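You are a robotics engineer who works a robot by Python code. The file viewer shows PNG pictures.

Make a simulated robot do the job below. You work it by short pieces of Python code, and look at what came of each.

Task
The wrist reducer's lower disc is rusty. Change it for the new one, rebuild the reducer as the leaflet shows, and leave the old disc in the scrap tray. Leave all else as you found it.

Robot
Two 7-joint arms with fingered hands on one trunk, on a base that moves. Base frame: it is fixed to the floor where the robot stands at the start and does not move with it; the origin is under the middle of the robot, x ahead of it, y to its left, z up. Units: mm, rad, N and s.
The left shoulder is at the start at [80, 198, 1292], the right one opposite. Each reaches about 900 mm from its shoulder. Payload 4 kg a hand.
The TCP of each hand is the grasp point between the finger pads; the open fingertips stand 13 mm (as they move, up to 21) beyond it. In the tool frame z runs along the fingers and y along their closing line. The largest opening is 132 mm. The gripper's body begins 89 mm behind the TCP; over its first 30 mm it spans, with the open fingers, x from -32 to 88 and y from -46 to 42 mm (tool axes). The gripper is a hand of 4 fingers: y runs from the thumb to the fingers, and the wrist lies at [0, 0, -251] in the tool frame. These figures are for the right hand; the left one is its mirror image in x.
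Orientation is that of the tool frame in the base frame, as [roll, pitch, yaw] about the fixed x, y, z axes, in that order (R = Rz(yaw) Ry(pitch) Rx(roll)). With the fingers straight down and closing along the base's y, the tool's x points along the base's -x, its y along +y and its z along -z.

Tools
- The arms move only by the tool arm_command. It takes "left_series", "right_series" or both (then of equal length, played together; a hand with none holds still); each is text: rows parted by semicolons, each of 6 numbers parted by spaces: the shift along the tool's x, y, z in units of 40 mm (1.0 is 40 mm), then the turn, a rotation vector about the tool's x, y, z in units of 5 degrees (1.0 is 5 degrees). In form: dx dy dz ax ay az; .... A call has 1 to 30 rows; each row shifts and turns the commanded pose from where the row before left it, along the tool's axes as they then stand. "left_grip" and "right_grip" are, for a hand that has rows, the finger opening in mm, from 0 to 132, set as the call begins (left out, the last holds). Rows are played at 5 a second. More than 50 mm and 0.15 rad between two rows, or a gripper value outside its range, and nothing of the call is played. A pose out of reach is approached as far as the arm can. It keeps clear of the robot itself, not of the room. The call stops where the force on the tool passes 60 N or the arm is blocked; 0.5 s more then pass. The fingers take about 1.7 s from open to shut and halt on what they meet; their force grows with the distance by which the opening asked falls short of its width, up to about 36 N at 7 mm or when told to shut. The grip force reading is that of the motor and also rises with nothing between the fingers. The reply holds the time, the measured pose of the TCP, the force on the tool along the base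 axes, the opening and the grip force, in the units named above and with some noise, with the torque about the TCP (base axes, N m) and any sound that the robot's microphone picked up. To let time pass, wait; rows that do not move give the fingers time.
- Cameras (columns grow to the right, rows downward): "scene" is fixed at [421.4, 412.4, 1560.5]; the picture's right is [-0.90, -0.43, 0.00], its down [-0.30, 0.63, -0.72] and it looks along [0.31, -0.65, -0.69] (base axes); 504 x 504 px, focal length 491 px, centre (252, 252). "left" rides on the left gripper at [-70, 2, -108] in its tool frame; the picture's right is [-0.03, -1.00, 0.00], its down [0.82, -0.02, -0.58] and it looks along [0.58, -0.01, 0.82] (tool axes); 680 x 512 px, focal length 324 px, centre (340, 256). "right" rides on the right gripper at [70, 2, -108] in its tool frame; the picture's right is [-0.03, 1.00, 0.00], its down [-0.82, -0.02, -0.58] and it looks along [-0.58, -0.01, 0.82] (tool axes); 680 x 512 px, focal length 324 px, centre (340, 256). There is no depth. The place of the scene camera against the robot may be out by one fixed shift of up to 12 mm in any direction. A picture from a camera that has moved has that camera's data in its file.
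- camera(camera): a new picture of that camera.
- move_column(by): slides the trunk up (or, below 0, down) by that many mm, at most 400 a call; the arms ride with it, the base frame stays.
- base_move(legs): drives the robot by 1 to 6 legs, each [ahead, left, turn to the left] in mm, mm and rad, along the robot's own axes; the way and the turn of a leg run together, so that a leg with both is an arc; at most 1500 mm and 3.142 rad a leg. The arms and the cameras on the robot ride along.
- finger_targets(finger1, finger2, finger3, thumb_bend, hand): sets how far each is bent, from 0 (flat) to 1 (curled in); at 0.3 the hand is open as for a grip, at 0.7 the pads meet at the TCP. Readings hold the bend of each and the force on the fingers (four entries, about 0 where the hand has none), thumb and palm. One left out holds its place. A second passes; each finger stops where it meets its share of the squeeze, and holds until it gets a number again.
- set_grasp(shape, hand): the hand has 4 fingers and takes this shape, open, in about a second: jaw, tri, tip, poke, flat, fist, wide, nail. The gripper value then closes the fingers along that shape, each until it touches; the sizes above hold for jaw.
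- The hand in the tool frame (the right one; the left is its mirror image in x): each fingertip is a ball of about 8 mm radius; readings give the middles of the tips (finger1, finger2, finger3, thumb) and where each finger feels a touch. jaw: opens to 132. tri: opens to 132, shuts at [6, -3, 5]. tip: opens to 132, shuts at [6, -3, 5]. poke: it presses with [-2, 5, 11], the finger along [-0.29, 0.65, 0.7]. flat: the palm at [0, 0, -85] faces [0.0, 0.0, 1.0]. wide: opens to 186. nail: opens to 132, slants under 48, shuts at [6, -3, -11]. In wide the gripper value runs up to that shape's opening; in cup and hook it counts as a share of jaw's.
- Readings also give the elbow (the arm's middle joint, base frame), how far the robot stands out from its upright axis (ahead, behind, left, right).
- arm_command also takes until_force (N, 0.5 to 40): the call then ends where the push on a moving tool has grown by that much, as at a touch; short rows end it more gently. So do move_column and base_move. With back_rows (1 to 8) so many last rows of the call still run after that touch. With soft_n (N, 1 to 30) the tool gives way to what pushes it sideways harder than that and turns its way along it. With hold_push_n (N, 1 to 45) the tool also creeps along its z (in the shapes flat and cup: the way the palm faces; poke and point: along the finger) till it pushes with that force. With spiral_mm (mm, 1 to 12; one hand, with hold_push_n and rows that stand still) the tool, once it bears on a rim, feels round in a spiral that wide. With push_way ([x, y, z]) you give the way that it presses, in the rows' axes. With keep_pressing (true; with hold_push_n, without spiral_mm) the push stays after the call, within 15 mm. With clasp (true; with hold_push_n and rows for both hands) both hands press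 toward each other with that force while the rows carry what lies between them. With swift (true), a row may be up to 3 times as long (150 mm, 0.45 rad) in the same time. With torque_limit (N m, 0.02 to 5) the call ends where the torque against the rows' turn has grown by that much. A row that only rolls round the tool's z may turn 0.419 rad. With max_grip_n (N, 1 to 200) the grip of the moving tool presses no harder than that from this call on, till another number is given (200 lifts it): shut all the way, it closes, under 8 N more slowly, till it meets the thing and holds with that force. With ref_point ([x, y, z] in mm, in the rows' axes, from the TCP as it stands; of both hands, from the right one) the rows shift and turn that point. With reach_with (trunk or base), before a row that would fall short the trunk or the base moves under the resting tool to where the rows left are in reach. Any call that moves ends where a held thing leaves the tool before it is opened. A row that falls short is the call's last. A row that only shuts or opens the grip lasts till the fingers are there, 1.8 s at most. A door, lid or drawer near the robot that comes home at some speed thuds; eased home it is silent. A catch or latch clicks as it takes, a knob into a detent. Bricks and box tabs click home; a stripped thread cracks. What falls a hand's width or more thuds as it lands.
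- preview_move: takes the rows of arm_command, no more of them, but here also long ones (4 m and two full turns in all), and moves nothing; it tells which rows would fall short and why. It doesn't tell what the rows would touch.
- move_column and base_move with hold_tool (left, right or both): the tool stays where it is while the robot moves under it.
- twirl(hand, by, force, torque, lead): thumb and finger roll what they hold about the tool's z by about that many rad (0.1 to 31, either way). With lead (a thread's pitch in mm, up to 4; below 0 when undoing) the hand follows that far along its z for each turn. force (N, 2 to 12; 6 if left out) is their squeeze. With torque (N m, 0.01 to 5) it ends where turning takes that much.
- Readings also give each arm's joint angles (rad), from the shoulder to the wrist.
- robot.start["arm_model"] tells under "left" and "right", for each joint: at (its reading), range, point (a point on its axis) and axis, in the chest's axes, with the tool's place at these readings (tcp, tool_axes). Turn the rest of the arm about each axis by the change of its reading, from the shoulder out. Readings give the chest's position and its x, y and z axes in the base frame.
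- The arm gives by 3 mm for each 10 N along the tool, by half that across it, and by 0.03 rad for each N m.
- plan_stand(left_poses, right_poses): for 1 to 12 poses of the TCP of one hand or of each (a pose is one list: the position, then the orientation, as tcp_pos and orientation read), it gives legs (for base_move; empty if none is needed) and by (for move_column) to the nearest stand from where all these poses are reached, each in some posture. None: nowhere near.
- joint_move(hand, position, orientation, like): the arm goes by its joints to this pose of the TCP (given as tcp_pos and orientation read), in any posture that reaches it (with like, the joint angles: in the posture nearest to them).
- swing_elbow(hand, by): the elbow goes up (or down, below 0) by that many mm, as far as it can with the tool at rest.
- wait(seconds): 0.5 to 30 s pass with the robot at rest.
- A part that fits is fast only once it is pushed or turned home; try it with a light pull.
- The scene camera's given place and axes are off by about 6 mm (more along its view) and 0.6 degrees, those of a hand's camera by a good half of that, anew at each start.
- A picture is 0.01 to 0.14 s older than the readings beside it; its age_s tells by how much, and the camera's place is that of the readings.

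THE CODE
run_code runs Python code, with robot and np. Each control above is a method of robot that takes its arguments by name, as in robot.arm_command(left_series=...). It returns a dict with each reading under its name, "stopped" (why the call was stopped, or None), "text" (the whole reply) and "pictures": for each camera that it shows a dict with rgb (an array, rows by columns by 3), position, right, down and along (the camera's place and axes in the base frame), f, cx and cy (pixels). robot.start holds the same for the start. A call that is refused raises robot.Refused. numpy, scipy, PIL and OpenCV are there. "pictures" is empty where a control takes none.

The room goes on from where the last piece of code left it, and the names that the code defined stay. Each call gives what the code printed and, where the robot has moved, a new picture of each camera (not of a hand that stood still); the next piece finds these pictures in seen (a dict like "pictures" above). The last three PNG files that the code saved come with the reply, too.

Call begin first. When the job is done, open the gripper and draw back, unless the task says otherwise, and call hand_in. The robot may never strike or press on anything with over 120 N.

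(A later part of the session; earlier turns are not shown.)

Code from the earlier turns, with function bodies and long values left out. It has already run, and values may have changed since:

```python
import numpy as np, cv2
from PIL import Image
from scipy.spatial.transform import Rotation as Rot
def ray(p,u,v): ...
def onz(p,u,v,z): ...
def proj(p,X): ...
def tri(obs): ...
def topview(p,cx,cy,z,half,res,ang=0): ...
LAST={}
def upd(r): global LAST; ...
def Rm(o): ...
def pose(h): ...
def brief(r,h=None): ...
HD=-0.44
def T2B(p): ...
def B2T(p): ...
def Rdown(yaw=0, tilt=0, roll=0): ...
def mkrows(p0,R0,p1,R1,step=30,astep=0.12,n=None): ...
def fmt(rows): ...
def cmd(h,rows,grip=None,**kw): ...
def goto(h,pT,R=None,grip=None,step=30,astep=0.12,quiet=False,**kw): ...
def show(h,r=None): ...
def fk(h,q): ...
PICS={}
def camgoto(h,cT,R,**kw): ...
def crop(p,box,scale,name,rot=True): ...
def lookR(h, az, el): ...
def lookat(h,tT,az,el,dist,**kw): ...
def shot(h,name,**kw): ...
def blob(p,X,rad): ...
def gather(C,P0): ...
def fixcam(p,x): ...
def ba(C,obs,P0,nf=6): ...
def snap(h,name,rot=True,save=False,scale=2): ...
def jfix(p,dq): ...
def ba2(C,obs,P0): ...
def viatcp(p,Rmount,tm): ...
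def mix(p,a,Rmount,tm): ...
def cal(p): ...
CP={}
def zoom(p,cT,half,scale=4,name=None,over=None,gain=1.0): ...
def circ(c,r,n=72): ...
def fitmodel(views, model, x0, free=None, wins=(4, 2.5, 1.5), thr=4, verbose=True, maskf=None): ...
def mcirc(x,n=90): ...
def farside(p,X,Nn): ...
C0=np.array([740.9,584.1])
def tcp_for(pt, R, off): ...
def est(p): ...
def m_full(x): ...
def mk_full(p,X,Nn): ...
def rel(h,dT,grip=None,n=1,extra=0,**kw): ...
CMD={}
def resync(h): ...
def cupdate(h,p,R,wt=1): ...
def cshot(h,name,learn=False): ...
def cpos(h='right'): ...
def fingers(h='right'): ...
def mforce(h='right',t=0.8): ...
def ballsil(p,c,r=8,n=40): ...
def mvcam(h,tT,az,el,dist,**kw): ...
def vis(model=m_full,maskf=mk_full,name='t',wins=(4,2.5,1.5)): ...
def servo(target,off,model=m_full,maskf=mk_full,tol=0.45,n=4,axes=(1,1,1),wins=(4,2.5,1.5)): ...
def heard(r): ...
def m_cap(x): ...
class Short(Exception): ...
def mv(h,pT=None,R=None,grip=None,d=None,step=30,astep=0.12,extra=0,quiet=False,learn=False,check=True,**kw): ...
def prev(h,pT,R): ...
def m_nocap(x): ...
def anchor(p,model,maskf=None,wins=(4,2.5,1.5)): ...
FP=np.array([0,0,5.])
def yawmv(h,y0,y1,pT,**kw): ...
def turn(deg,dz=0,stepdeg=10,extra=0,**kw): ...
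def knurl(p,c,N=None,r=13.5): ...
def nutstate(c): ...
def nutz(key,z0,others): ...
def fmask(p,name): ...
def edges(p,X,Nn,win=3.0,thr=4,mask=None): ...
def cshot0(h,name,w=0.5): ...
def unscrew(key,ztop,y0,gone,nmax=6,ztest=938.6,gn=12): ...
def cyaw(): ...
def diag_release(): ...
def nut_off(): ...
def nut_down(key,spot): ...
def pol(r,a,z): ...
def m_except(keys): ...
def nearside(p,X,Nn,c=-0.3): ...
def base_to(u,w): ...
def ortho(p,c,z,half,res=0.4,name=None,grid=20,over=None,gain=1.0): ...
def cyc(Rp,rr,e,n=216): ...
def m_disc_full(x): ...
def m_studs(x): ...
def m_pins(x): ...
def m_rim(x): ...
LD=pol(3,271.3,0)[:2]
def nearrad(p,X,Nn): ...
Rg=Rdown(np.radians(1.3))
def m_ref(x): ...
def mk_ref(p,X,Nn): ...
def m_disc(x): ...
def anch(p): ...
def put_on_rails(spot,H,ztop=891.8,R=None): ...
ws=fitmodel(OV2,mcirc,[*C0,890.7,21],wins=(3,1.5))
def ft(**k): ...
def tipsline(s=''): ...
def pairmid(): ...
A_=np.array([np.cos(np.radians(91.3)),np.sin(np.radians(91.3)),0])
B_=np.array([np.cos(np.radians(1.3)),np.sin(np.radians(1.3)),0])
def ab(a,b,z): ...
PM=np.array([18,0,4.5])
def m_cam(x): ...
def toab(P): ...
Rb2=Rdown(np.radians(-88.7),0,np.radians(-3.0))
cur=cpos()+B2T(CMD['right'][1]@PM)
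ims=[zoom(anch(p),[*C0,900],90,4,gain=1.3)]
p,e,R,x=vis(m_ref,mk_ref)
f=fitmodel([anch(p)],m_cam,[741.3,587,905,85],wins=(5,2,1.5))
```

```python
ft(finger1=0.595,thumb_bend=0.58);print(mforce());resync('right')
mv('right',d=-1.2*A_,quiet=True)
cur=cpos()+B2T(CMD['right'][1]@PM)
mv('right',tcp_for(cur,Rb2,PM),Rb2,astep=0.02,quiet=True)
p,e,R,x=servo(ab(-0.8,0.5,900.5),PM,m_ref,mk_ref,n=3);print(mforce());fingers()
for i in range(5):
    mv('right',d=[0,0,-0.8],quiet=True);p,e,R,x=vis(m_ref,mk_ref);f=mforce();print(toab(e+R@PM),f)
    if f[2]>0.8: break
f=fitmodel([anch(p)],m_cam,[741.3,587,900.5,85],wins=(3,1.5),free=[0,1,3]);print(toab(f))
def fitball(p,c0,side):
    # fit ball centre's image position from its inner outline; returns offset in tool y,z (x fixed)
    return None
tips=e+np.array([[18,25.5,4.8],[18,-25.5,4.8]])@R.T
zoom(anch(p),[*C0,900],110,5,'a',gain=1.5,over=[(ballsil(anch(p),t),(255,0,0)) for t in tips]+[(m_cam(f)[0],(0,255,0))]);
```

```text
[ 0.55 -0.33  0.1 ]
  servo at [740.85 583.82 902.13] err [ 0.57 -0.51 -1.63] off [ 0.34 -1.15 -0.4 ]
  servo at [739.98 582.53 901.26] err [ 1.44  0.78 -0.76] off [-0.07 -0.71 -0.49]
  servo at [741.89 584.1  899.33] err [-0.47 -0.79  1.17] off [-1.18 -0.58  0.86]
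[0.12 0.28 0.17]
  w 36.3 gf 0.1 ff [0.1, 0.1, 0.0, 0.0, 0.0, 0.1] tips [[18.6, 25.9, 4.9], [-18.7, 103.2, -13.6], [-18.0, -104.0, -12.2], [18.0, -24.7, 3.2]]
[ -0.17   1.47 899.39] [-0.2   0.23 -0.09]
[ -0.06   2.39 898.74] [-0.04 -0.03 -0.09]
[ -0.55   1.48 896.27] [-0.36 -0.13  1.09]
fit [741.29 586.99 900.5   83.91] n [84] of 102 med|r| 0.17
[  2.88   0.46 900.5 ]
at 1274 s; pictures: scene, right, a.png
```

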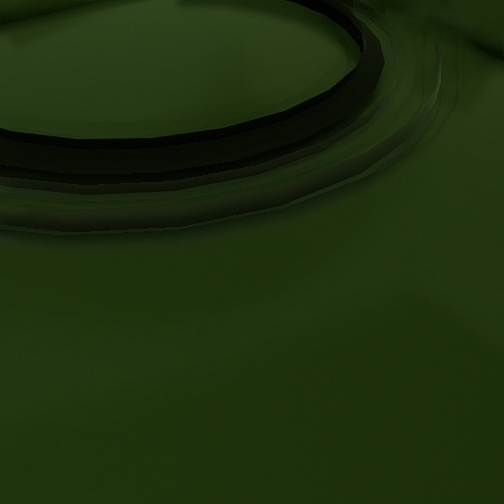

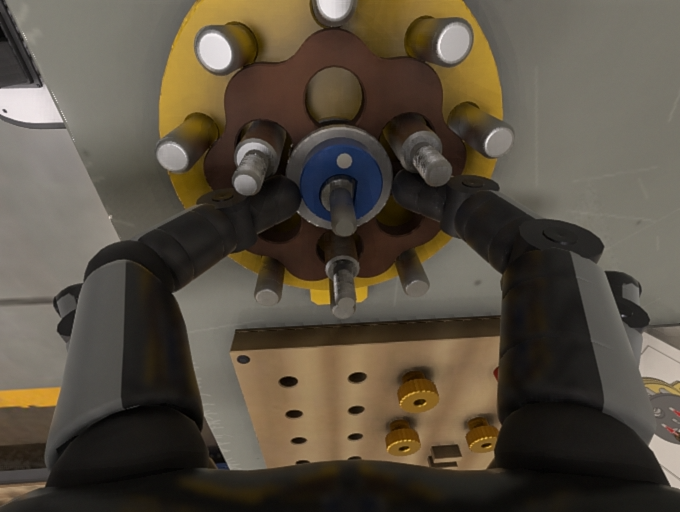

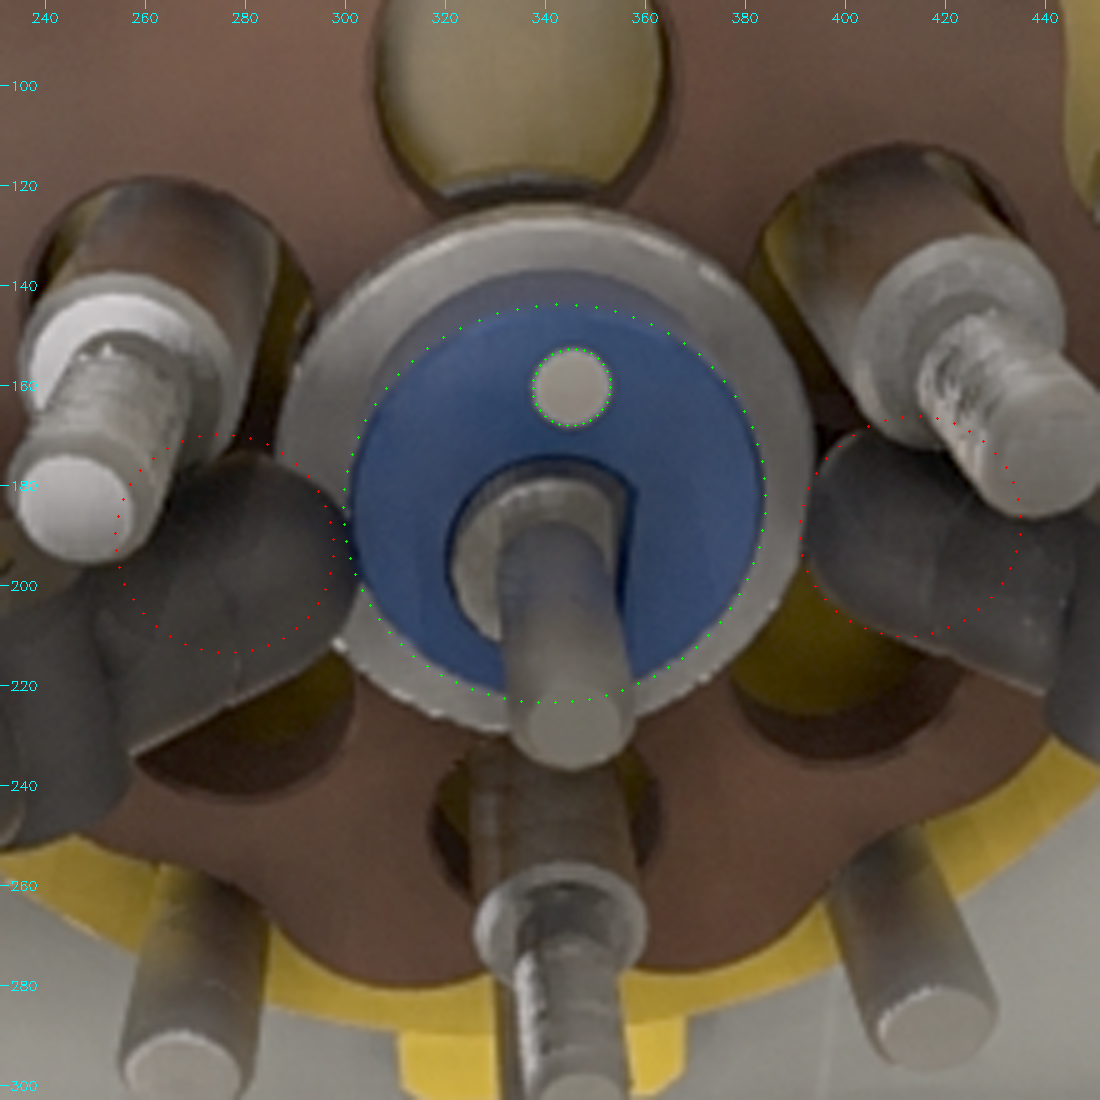

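```python
mv('right',d=[0,0,0.8],quiet=True);p,e,R,x=vis(m_ref,mk_ref);print(toab(e+R@PM),mforce())
b1,b2=0.612,0.585
for i in range(5):
    ft(finger1=b1,thumb_bend=b2);f=mforce();ff=LAST['right_finger forces'];print(round(b1,3),round(b2,3),f,ff,LAST['right_fingertips'][0],LAST['right_fingertips'][3])
    if min(ff[0],ff[4])>3.5: break
    if f[0]>-0.5 or ff[4]<ff[0]: b2+=0.006
    if f[0]<0.5 or ff[0]<ff[4]: b1+=0.006
p,e,R,x=vis(m_ref,mk_ref,name='cam_grip');print(toab(e+R@PM))
zoom(anch(p),[*C0,900],110,5,'a',gain=1.5);
```

```text
[ -1.12   1.63 897.79] [-0.09 -0.05  0.09]
0.612 0.585 [-0.21  0.05 -0.02] [0.1, 0.0, 0.0, 0.0, 0.0, 0.1] [18.5, 23.2, 4.4] [18.4, -22.4, 3.6]
0.618 0.591 [-3.46 -1.38  0.99] [0.2, 0.1, 0.0, 0.0, 6.2, 0.0] [18.5, 23.2, 4.4] [19.0, -20.5, 1.2]
0.624 0.591 [0.61 0.09 0.7 ] [0.1, 0.0, 0.0, 0.0, 0.7, 0.1] [18.1, 22.8, 5.8] [18.1, -23.7, 2.7]
0.63 0.597 [-0.75 -0.49  0.71] [5.0, 0.1, 0.1, 0.0, 4.5, 0.1] [18.2, 19.5, 4.8] [17.0, -23.1, 1.8]
[ -0.88   0.2  898.48]
at 1284 s; pictures: scene, right, a.png
```

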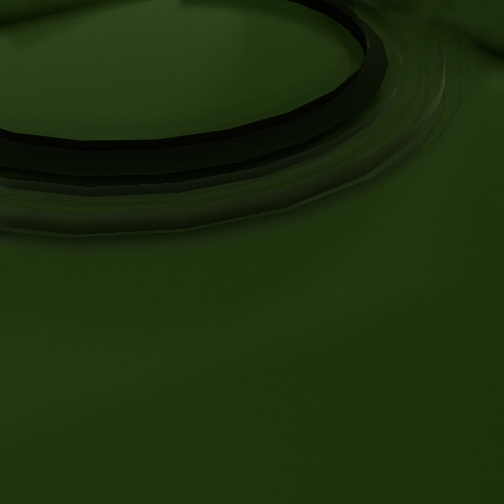

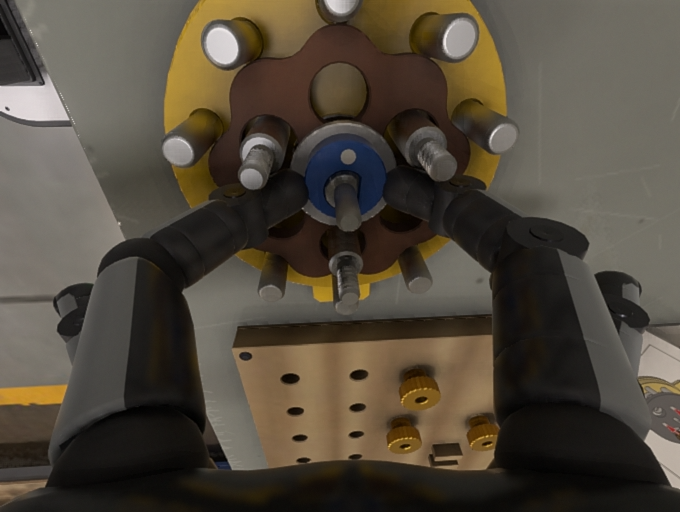

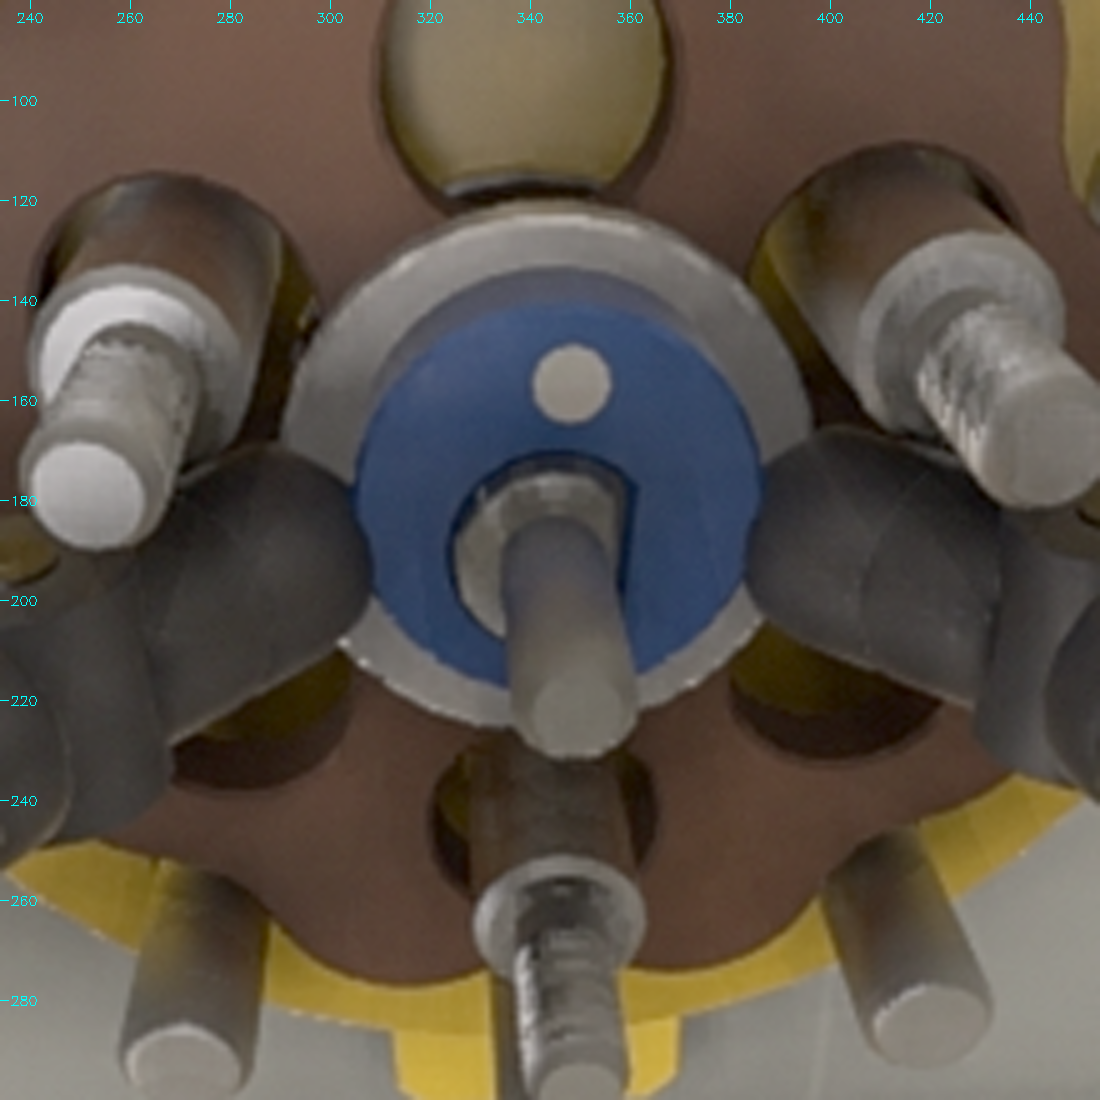

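```python
for i in range(4):
    r=mv('right',d=[0,0,1.5],quiet=True);print(mforce(t=0.5),LAST['right_finger forces'])
    if r['stopped']: break
p,e,R,x=vis(m_ref,mk_ref);print(toab(e+R@PM))
for z0 in(900.5,903,906): f=fitmodel([anch(p)],m_cam,[741.3,587,z0,84],wins=(3,2,1.5))
zoom(anch(p),[*C0,900],110,5,'a',gain=1.5,over=[(m_cam(f)[0],(0,255,0)),(mcirc(ws,60)[0],(255,0,0))]);
```

```text
[-2.15 -0.86  0.61] [0.8, 0.0, 0.1, 0.1, 2.4, 0.0]
[-2.81 -1.61  0.25] [3.8, 0.0, 0.0, 0.1, 6.5, 0.0]
[-1.9  -1.34 -1.65] [3.5, 0.0, 0.0, 0.1, 5.5, 0.0]
[-3.24 -2.29 -1.84] [3.0, 0.1, 0.1, 0.1, 6.3, 0.0]
[ -1.53   0.79 902.62]
fit [741.59 586.45 901.07  85.05] n [72] of 102 med|r| 0.13
fit [741.59 586.45 901.07  85.05] n [72] of 102 med|r| 0.13
fit [741.63 588.29 907.42  88.32] n [58] of 102 med|r| 0.31
at 1290 s; pictures: scene, right, a.png
```

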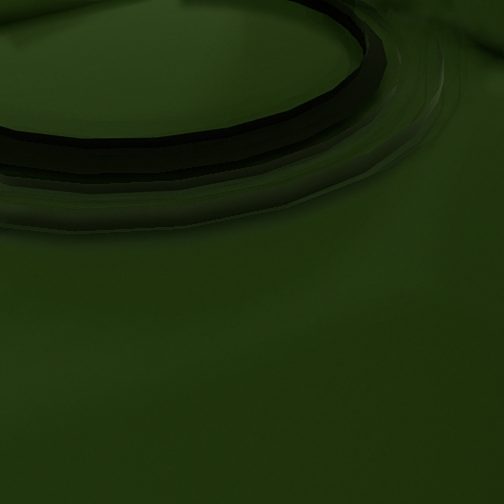

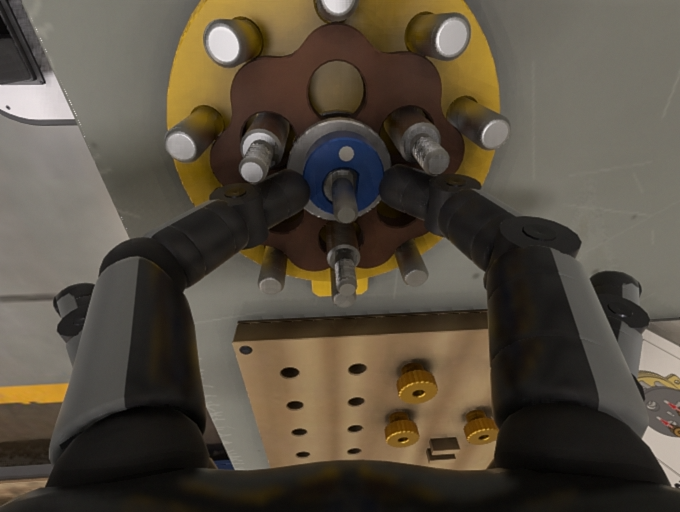

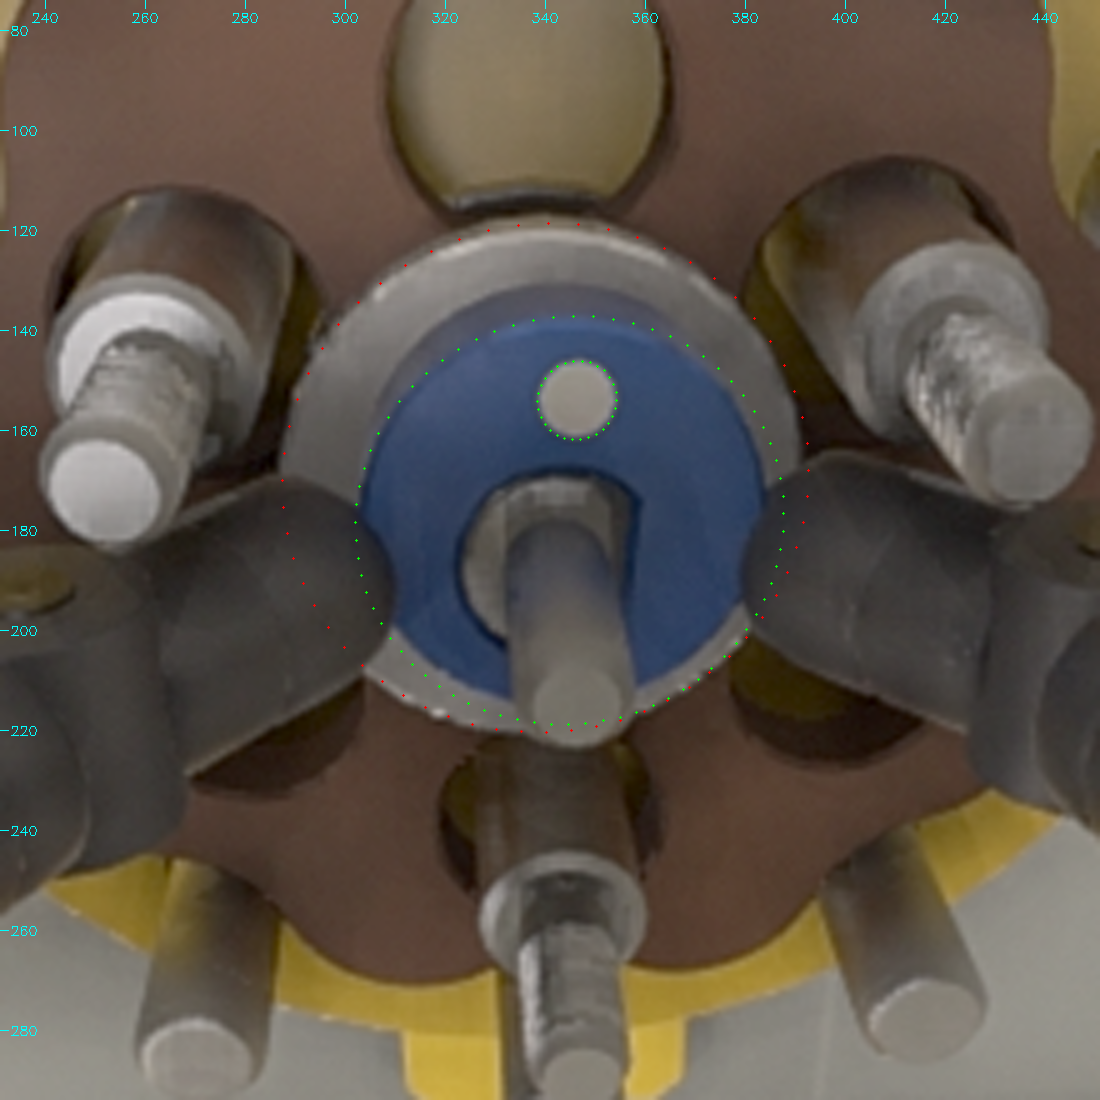

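```python
ft(finger1=0.595,thumb_bend=0.575);print(mforce())
r=mv('right',d=[0,0,30],step=3,until_force=3,quiet=True);assert not r['stopped']
mv('right',d=[0,0,35],quiet=True)
upd(robot.set_grasp(shape='jaw',hand='right'))
G_L=pol(6.1,271.3,882.0)
mv('right',[G_L[0],G_L[1],960],Rg,grip=101,learn=True,extra=2)
mv('right',[G_L[0],G_L[1],925],step=8,learn=True,quiet=True)
p,e,R,x=servo([G_L[0],G_L[1],920],FP,m_ref,mk_ref,n=3);fingers();print(np.degrees(np.arctan2(-R[1,0],-R[0,0])))
r=mv('right',d=[0,0,-18],step=2.5,until_force=2.5,quiet=True);assert not r['stopped']
p,e,R,x=servo([G_L[0],G_L[1],902],FP,m_ref,mk_ref,n=2)
r=mv('right',d=[0,0,-12],step=2,until_force=2.5,quiet=True)
p,e,R,x=vis(m_ref,mk_ref);print(e+R@FP-G_L,mforce())
if not r['stopped']:
    r=mv('right',d=G_L-(e+R@FP),step=1.2,until_force=2.5,quiet=True)
    p,e,R,x=vis(m_ref,mk_ref);print(e+R@FP-G_L,mforce())
Image.fromarray(p['rgb']).resize((1360,1024),Image.LANCZOS).save('a.png')
```

```text
[-0.39 -0.08  0.08]
right T=[741.88 579.16 961.5 ] yaw=1.2 zax=[-0.002, 0.006, -1.0] F=[-0.3  0.8 -0.4] M=[-0.    0.01 -0.02] w=98.0 gf=0.1 stop=None
  servo at [741.16 579.17 920.28] err [-0.12 -1.17 -0.28] off [-0.21 -0.84  0.66]
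  servo at [741.34 578.62 919.86] err [-0.3  -0.61  0.14] off [ 0.24 -1.34 -0.5 ]
  servo at [741.34 577.33 919.78] err [-0.3   0.68  0.22] off [-0.37 -0.12  0.83]
  w 98.0 gf 0.0 ff [0.0, 0.0, 0.0, 0.1, 0.1, 0.0] tips [[17.6, 56.9, 4.4], [-18.1, 58.2, 4.6], [-18.2, -57.7, 5.0], [17.8, -59.5, 5.3]]
1.206585407057882
  servo at [741.42 576.35 901.95] err [-0.38  1.65  0.05] off [ 0.51 -0.57  0.17]
  servo at [740.9  578.57 901.72] err [ 0.14 -0.57  0.28] off [ 0.25 -0.71  0.36]
[-0.95  1.08  8.35] [ 0.03  0.07 -0.08]
[ 0.44  0.02 -0.07] [ 0.01 -0.3   0.02]
at 1314 s; pictures: scene, right, a.png
```

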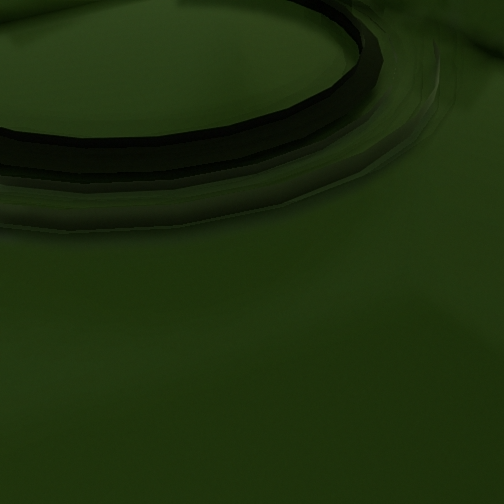

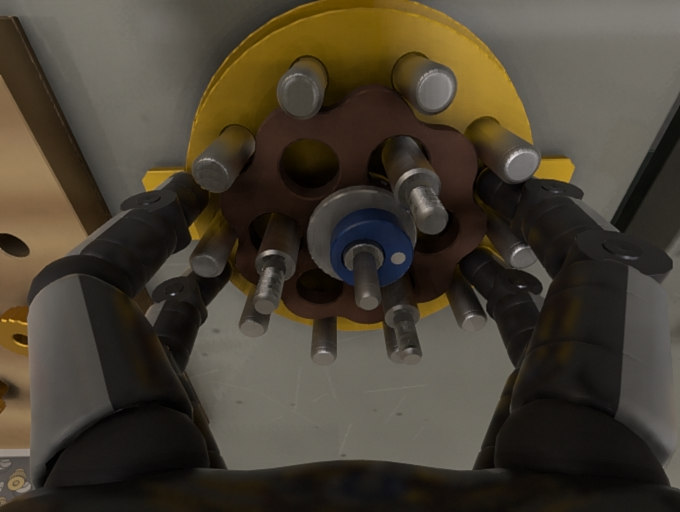

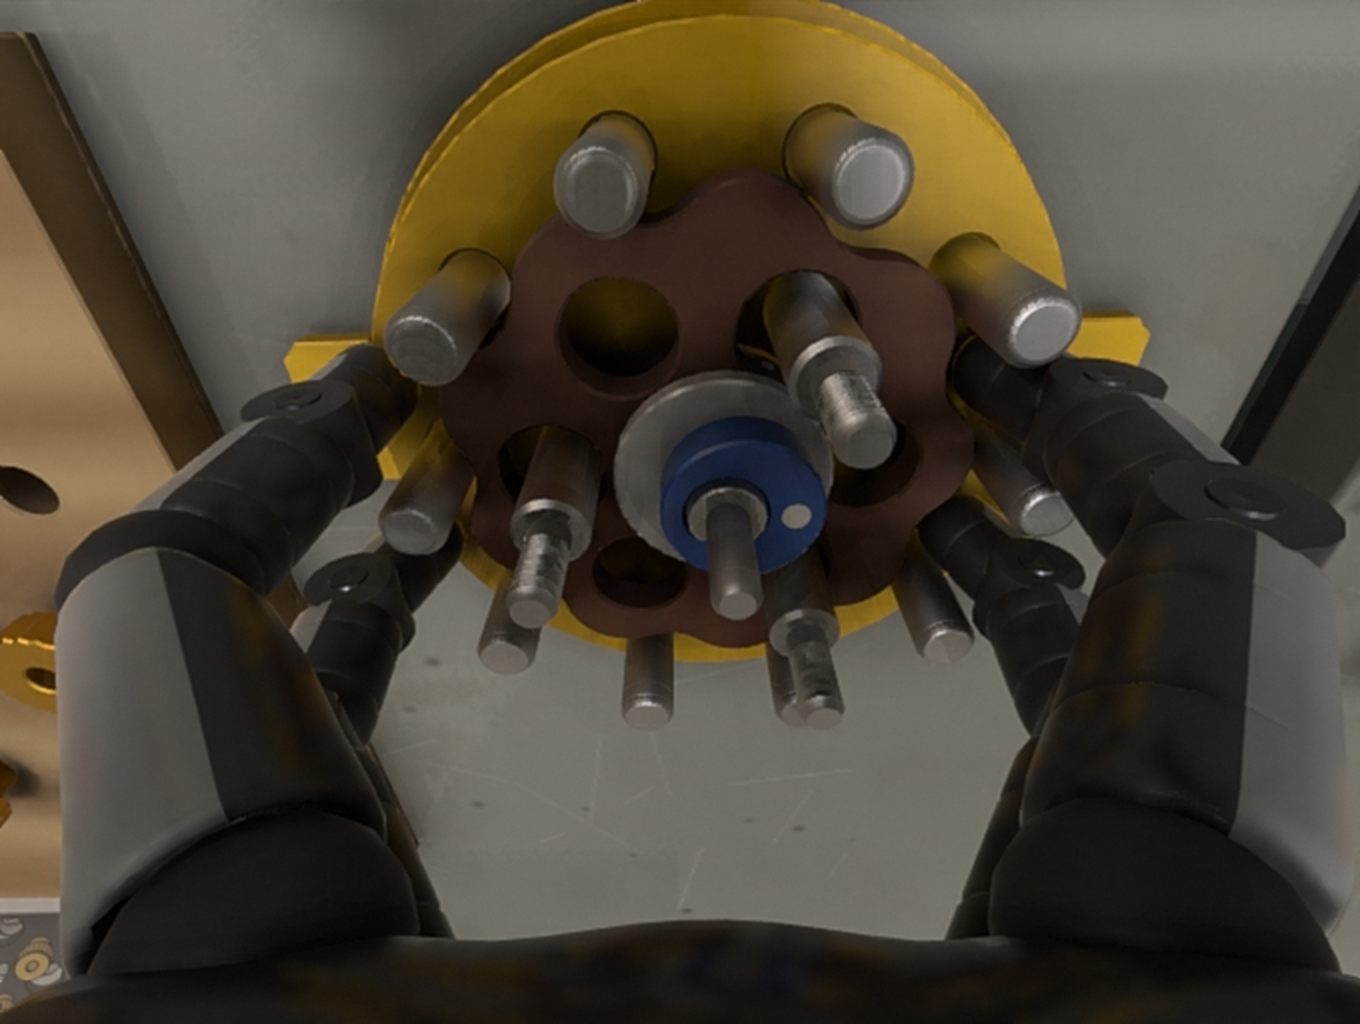

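```python
r=mv('right',grip=72,extra=4,max_grip_n=17);fingers();print(mforce())
p,e,R,x=vis(m_ref,mk_ref,name='ld_grip');print(e+R@FP-G_L);f0=fitmodel([anch(p)],m_disc,[*LD,885.6,271.3,0,0])
def relieve(f,k=0.25,lim=0.8): 
    d=np.clip(np.array([f[0],f[1],0])*k,-lim,lim);return d
for i in range(6):
    f=mforce(t=0.5);print(f,LAST['right_width'])
    if f[2]<-10: break
    r=mv('right',d=relieve(f)+[0,0,1.3],quiet=True)
    if r['stopped']: break
print(mforce())
p,e,R,x=vis(m_ref,mk_ref);print(e+R@FP-G_L);fingers();f=fitmodel([anch(p)],m_disc,[*LD,885.6+(e+R@FP-G_L)[2],271.3,0,0])
zoom(anch(p),[*C0,895],170,3,'a',over=[(m_disc(f)[0],(0,255,0))],gain=1.4);
```

```text
right T=[742.55 577.26 888.1 ] yaw=1.2 zax=[-0.002, 0.004, -1.0] F=[-1.1  0.8 -0.1] M=[-0.05 -0.    0.01] w=86.3 gf=17.3 stop=None
  w 86.3 gf 17.3 ff [14.0, 13.9, 14.4, 0.0, 12.7, 0.0] tips [[18.0, 51.7, 5.4], [-18.3, 51.0, 4.7], [-17.9, -51.5, 5.5], [19.7, -50.6, 4.9]]
[-0.1   0.37 -0.04]
[0.22 0.89 0.16]
fit [740.54 581.41 885.39 271.13   0.27  -0.34] n [245] of 480 med|r| 0.29
[-0.    0.68  0.37] 86.3
[-0.21  0.56 -3.26] 86.1
[ 0.2  -0.04 -4.55] 86.1
[ 0.54  0.01 -4.35] 86.1
[ 0.55 -0.13 -4.18] 86.1
[-0.23  0.1  -4.5 ] 86.1
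[-0.03 -0.25 -4.5 ]
[0.54 0.52 7.03]
  w 86.1 gf 17.1 ff [14.1, 14.1, 14.9, 0.0, 13.4, 0.0] tips [[17.6, 50.8, 5.1], [-18.3, 51.0, 4.7], [-17.9, -51.5, 5.5], [18.2, -51.2, 4.7]]
fit [741.04 581.02 891.95 271.21   0.25  -0.46] n [260] of 480 med|r| 0.29
at 1324 s; pictures: scene, right, a.png
```

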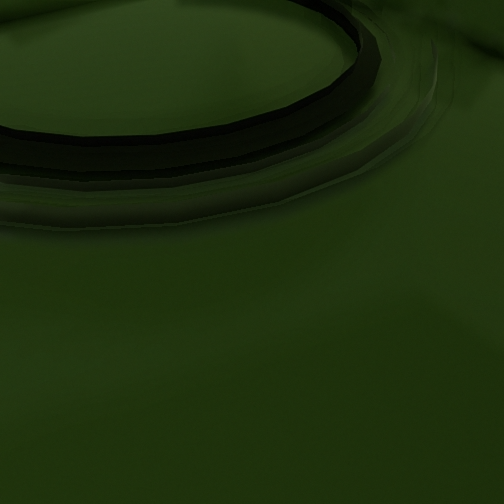

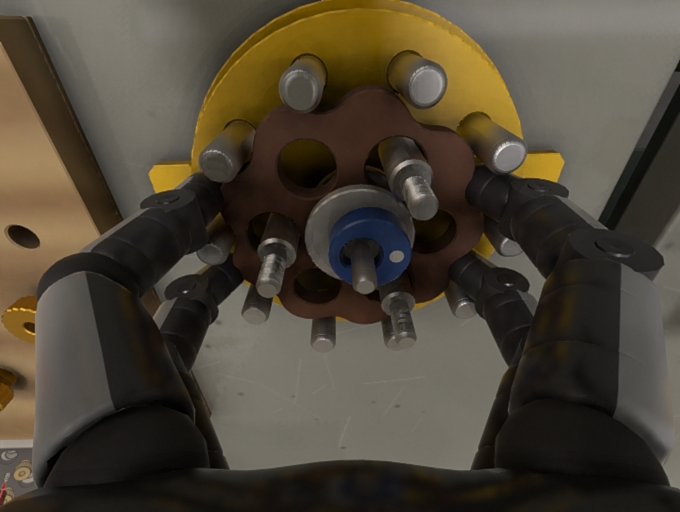

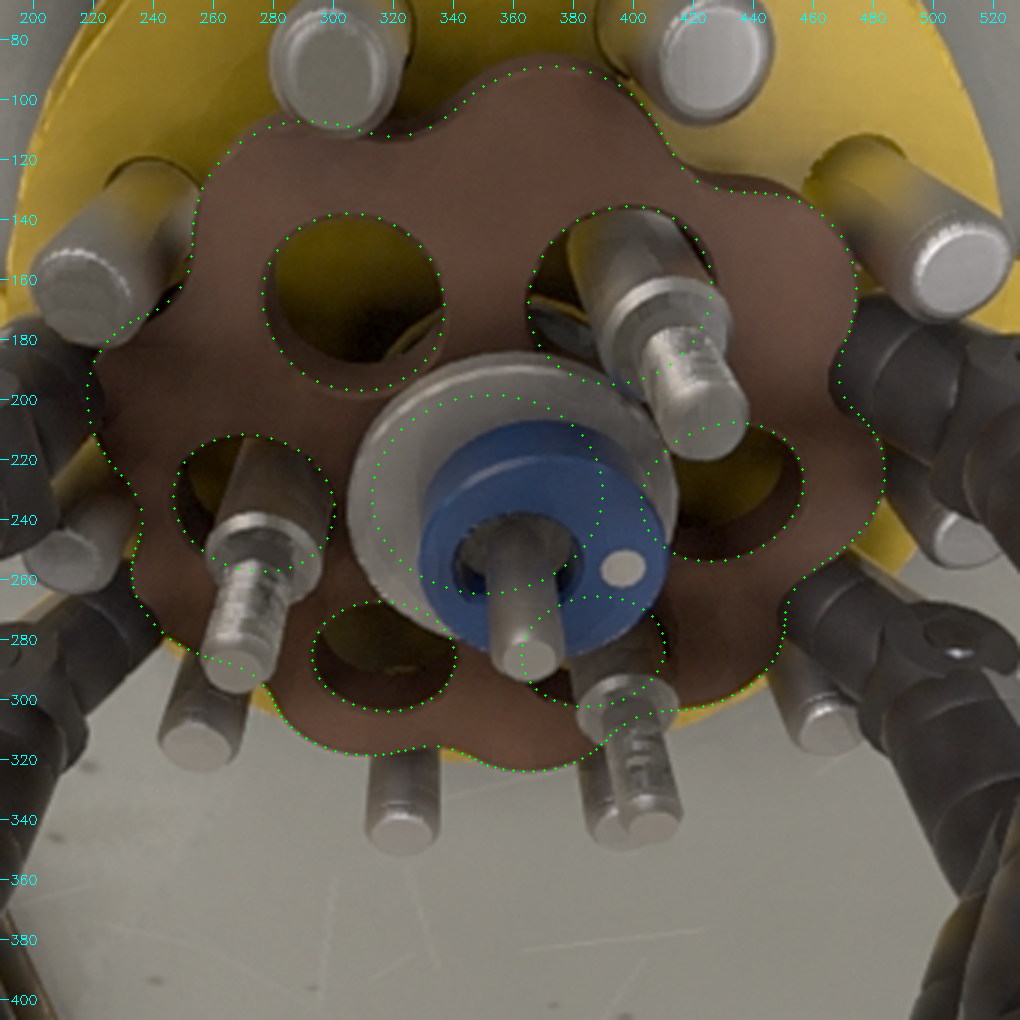

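```python
for dz in(6,8,10):
    r=mv('right',d=[0,0,dz],step=1.2,until_force=4,quiet=True);f=mforce(t=0.5);print(f);assert not r['stopped']
    if np.hypot(f[0],f[1])>1: mv('right',d=relieve(f),quiet=True)
p,e,R,x=vis(m_ref,mk_ref);print(e+R@FP-G_L);a=zoom(anch(p),[*C0,915],170,3,'a',gain=1.4)
r=mv('right',d=[0,0,26],step=1.5,until_force=4,quiet=True);print(mforce(t=0.5));assert not r['stopped']
r=mv('right',d=[0,0,30],step=3,quiet=True);fingers()
p=cshot('right','ld_up',True);e,R=est(PICS['ld_up']);f=fitmodel([p],m_disc,[*(e+R@[0,3,1.5]),271,0,0],wins=(6,3,1.5));LDH=R.T@(f[:3]-e);print('in hand',LDH)
q=cshot('left','t2');zoom(q,[*C0,915],100,5,'b',gain=1.3);
```

```text
[-0.21 -0.42 -4.13]
[-0.05  0.2  -4.56]
[-0.09  0.21 -4.23]
[ 0.94  0.69 31.31]
[ 0.05 -0.13 -4.59]
  w 86.1 gf 17.3 ff [14.2, 14.2, 15.2, 0.0, 13.2, 0.0] tips [[17.6, 50.8, 5.1], [-18.3, 51.0, 4.7], [-17.9, -51.5, 5.5], [18.2, -51.2, 4.7]]
fit [741.92 580.85 971.37 271.26   0.13  -0.29] n [277] of 480 med|r| 0.22
in hand [0.43 2.58 2.03]
at 1339 s; pictures: scene, right, a.png, b.png
```

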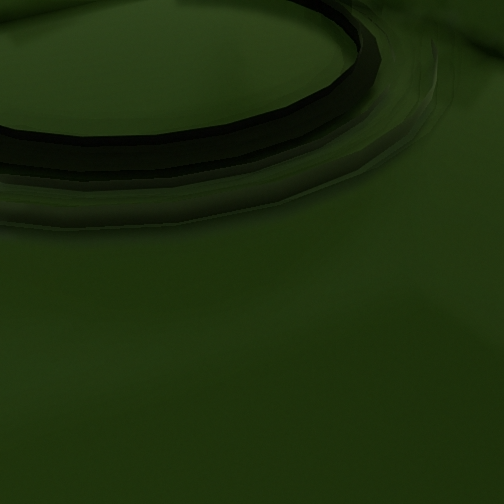

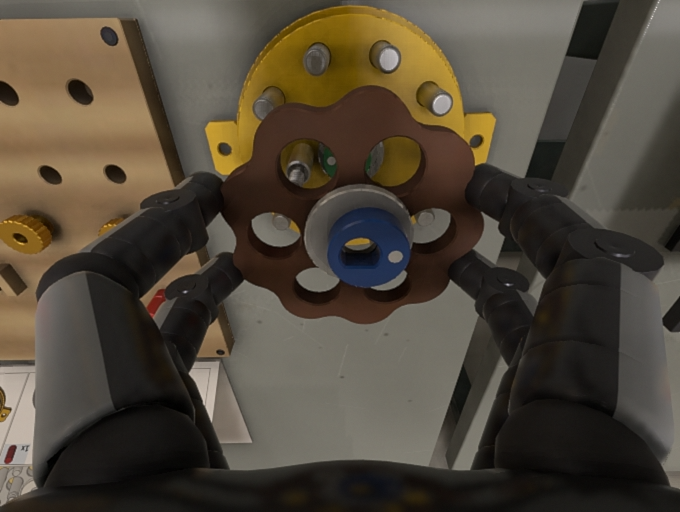

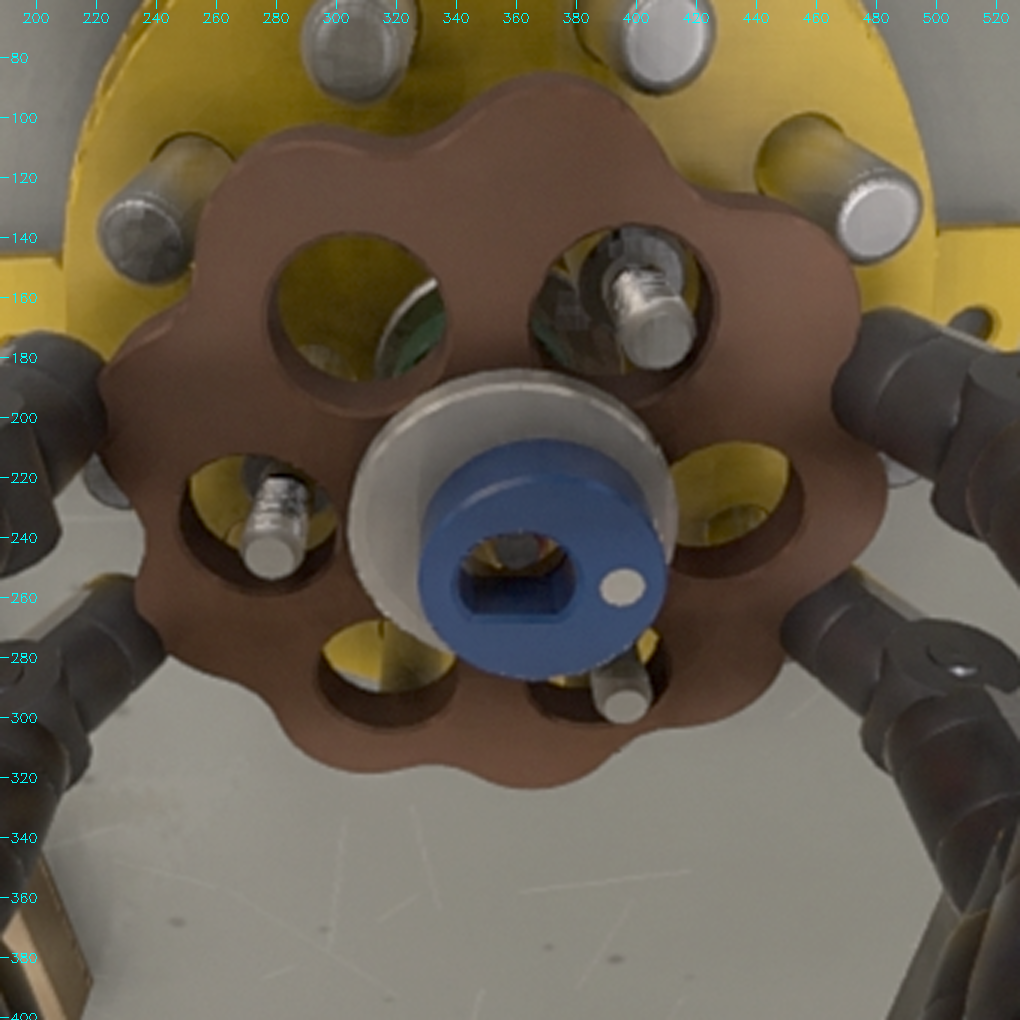

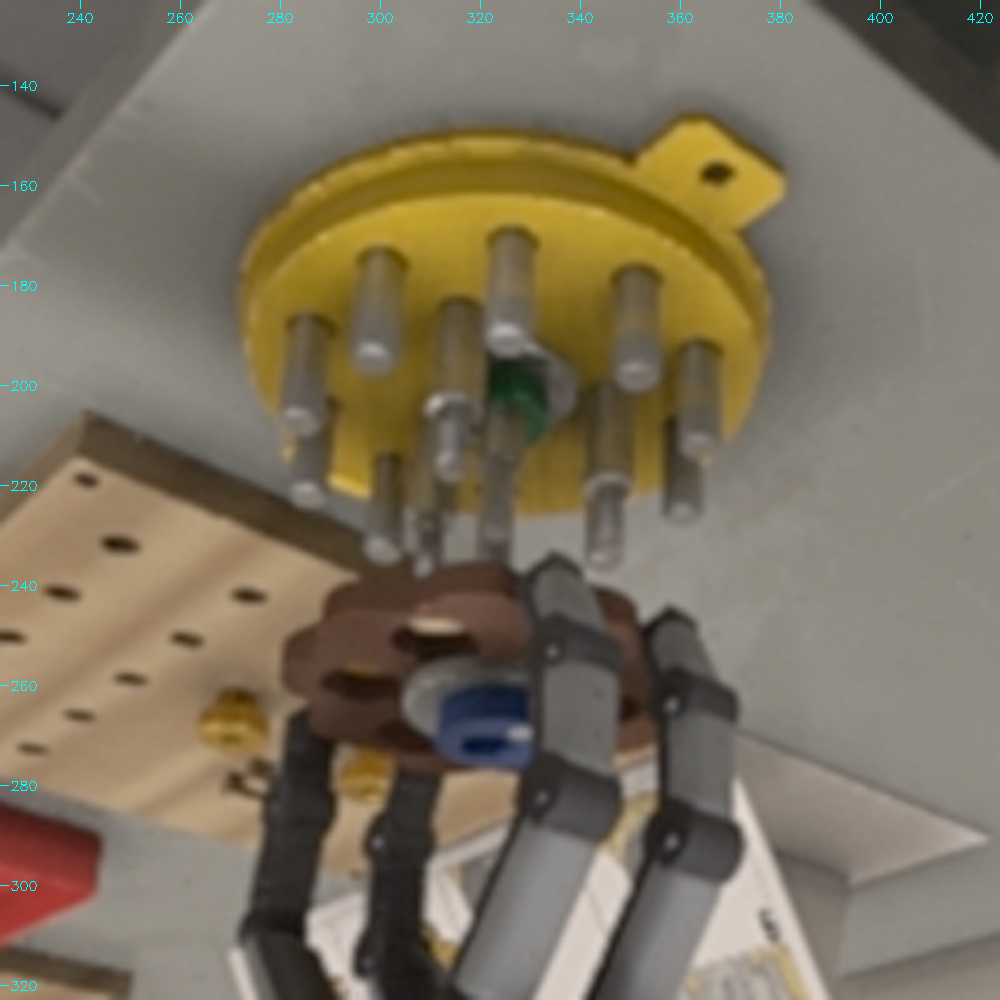

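```python
def base_to(u,w,**kw):
    x,y,hd=LAST['robot x, y, heading'];c=np.array(LAST['chest position'][:2])
    tgt=T2B([u,w,0])[:2]-c
    ah=tgt@[np.cos(hd),np.sin(hd)];lf=tgt@[-np.sin(hd),np.cos(hd)]
    r=upd(robot.base_move(legs=[[float(ah),float(lf),float(HD-hd) if abs(HD-hd)>0.015 else 0.0]],**kw))
    upd(robot.wait(seconds=2.5));resync('right');resync('left')
    print('base',r['stopped'],heard(r),B2T(LAST['chest position']),LAST['robot x, y, heading'])
base_to(245,390,until_force=15);print(mforce())
TR=np.array([761,59.5]);Rt=Rdown(np.radians(-2))
mv('right',[*TR,960],Rt,step=8,learn=True)
mv('right',[*TR,915],step=6,learn=True);print(mforce())
p=cshot('right','t',True)
```

```text
base None [] [ 243.05  389.97 1422.9 ] [387.5, 252.9, -0.447]
[ 0.24 -0.25 -4.07]
right T=[761.24  60.5  960.7 ] yaw=-2.0 zax=[-0.001, 0.002, -1.0] F=[-0.3 -0.4 -5. ] M=[-0.03  0.02 -0.02] w=86.4 gf=17.2 stop=None
right T=[761.84  59.68 913.9 ] yaw=-2.0 zax=[-0.001, 0.002, -1.0] F=[ 0.7 -0.7 -4.2] M=[-0.08 -0.   -0.01] w=86.4 gf=17.0 stop=None
[ 0.11  0.26 -4.22]
at 1361 s; pictures: scene, right, left
```

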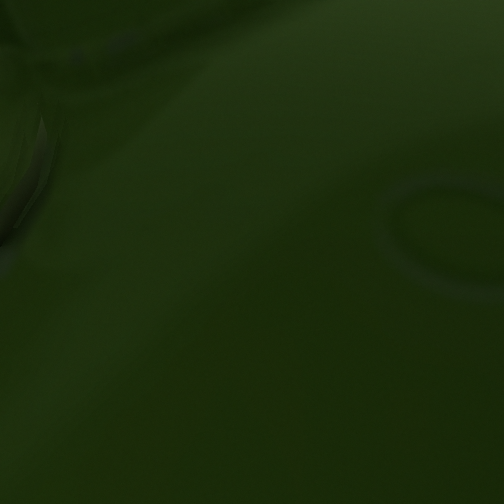

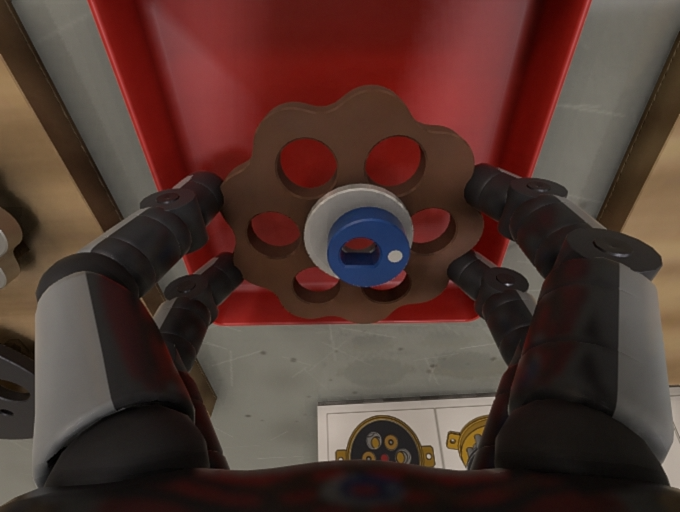

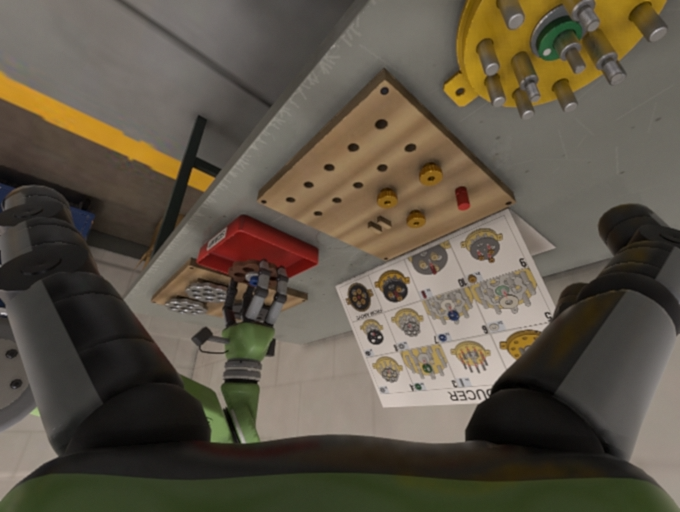

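```python
r=mv('right',d=[0,0,-38],step=3.5,until_force=3,quiet=True);assert not r['stopped']
print(mforce(),cpos())
r=mv('right',d=[0,0,-20],step=1.0,until_force=2.5,quiet=True);print(cpos());assert r['stopped']
for i in range(4):
    f=mforce(t=0.5);print(f,cpos())
    if f[2]>-1.0: break
    mv('right',d=[0,0,-0.7],quiet=True)
p=cshot('right','t0',True)
mv('right',grip=98,extra=3,quiet=True);fingers();print(mforce())
p=cshot('right','t1',True)
r=mv('right',d=[0,0,45],step=5,until_force=3,quiet=True)
p2=cshot('right','t2',True)
od=fitmodel([p,p2],m_disc,[761,62,863.5,268],wins=(6,3,1.5))
zoom(p2,od[:3],150,4,'a',gain=1.3,over=[(m_disc(od)[0],(0,255,0))]);
```

```text
[-0.18  0.22 -4.47] [761.39  59.64 877.01]
  STOP: stopped in row 9 (right hand): the force on the tool changed by as much as was asked; the commanded pose now l
[759.91  59.27 868.64]
[ 0.08 -0.47 -3.03] [759.91  59.27 868.64]
[ 0.13  0.12 -2.81] [759.91  59.27 867.94]
[-0.6  -0.57 -0.73] [759.91  59.27 867.24]
  w 98.9 gf 0.0 ff [0.3, 0.2, 1.0, 0.1, 0.0, 0.0] tips [[17.2, 55.6, 6.5], [-18.3, 56.4, 6.0], [-18.5, -58.2, 5.7], [17.8, -56.8, 4.7]]
[ 0.05 -0.53  1.51]
fit [759.85  62.06 864.25 267.8 ] n [360, 329] of 480 med|r| 0.48
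at 1377 s; pictures: scene, right, a.png
```

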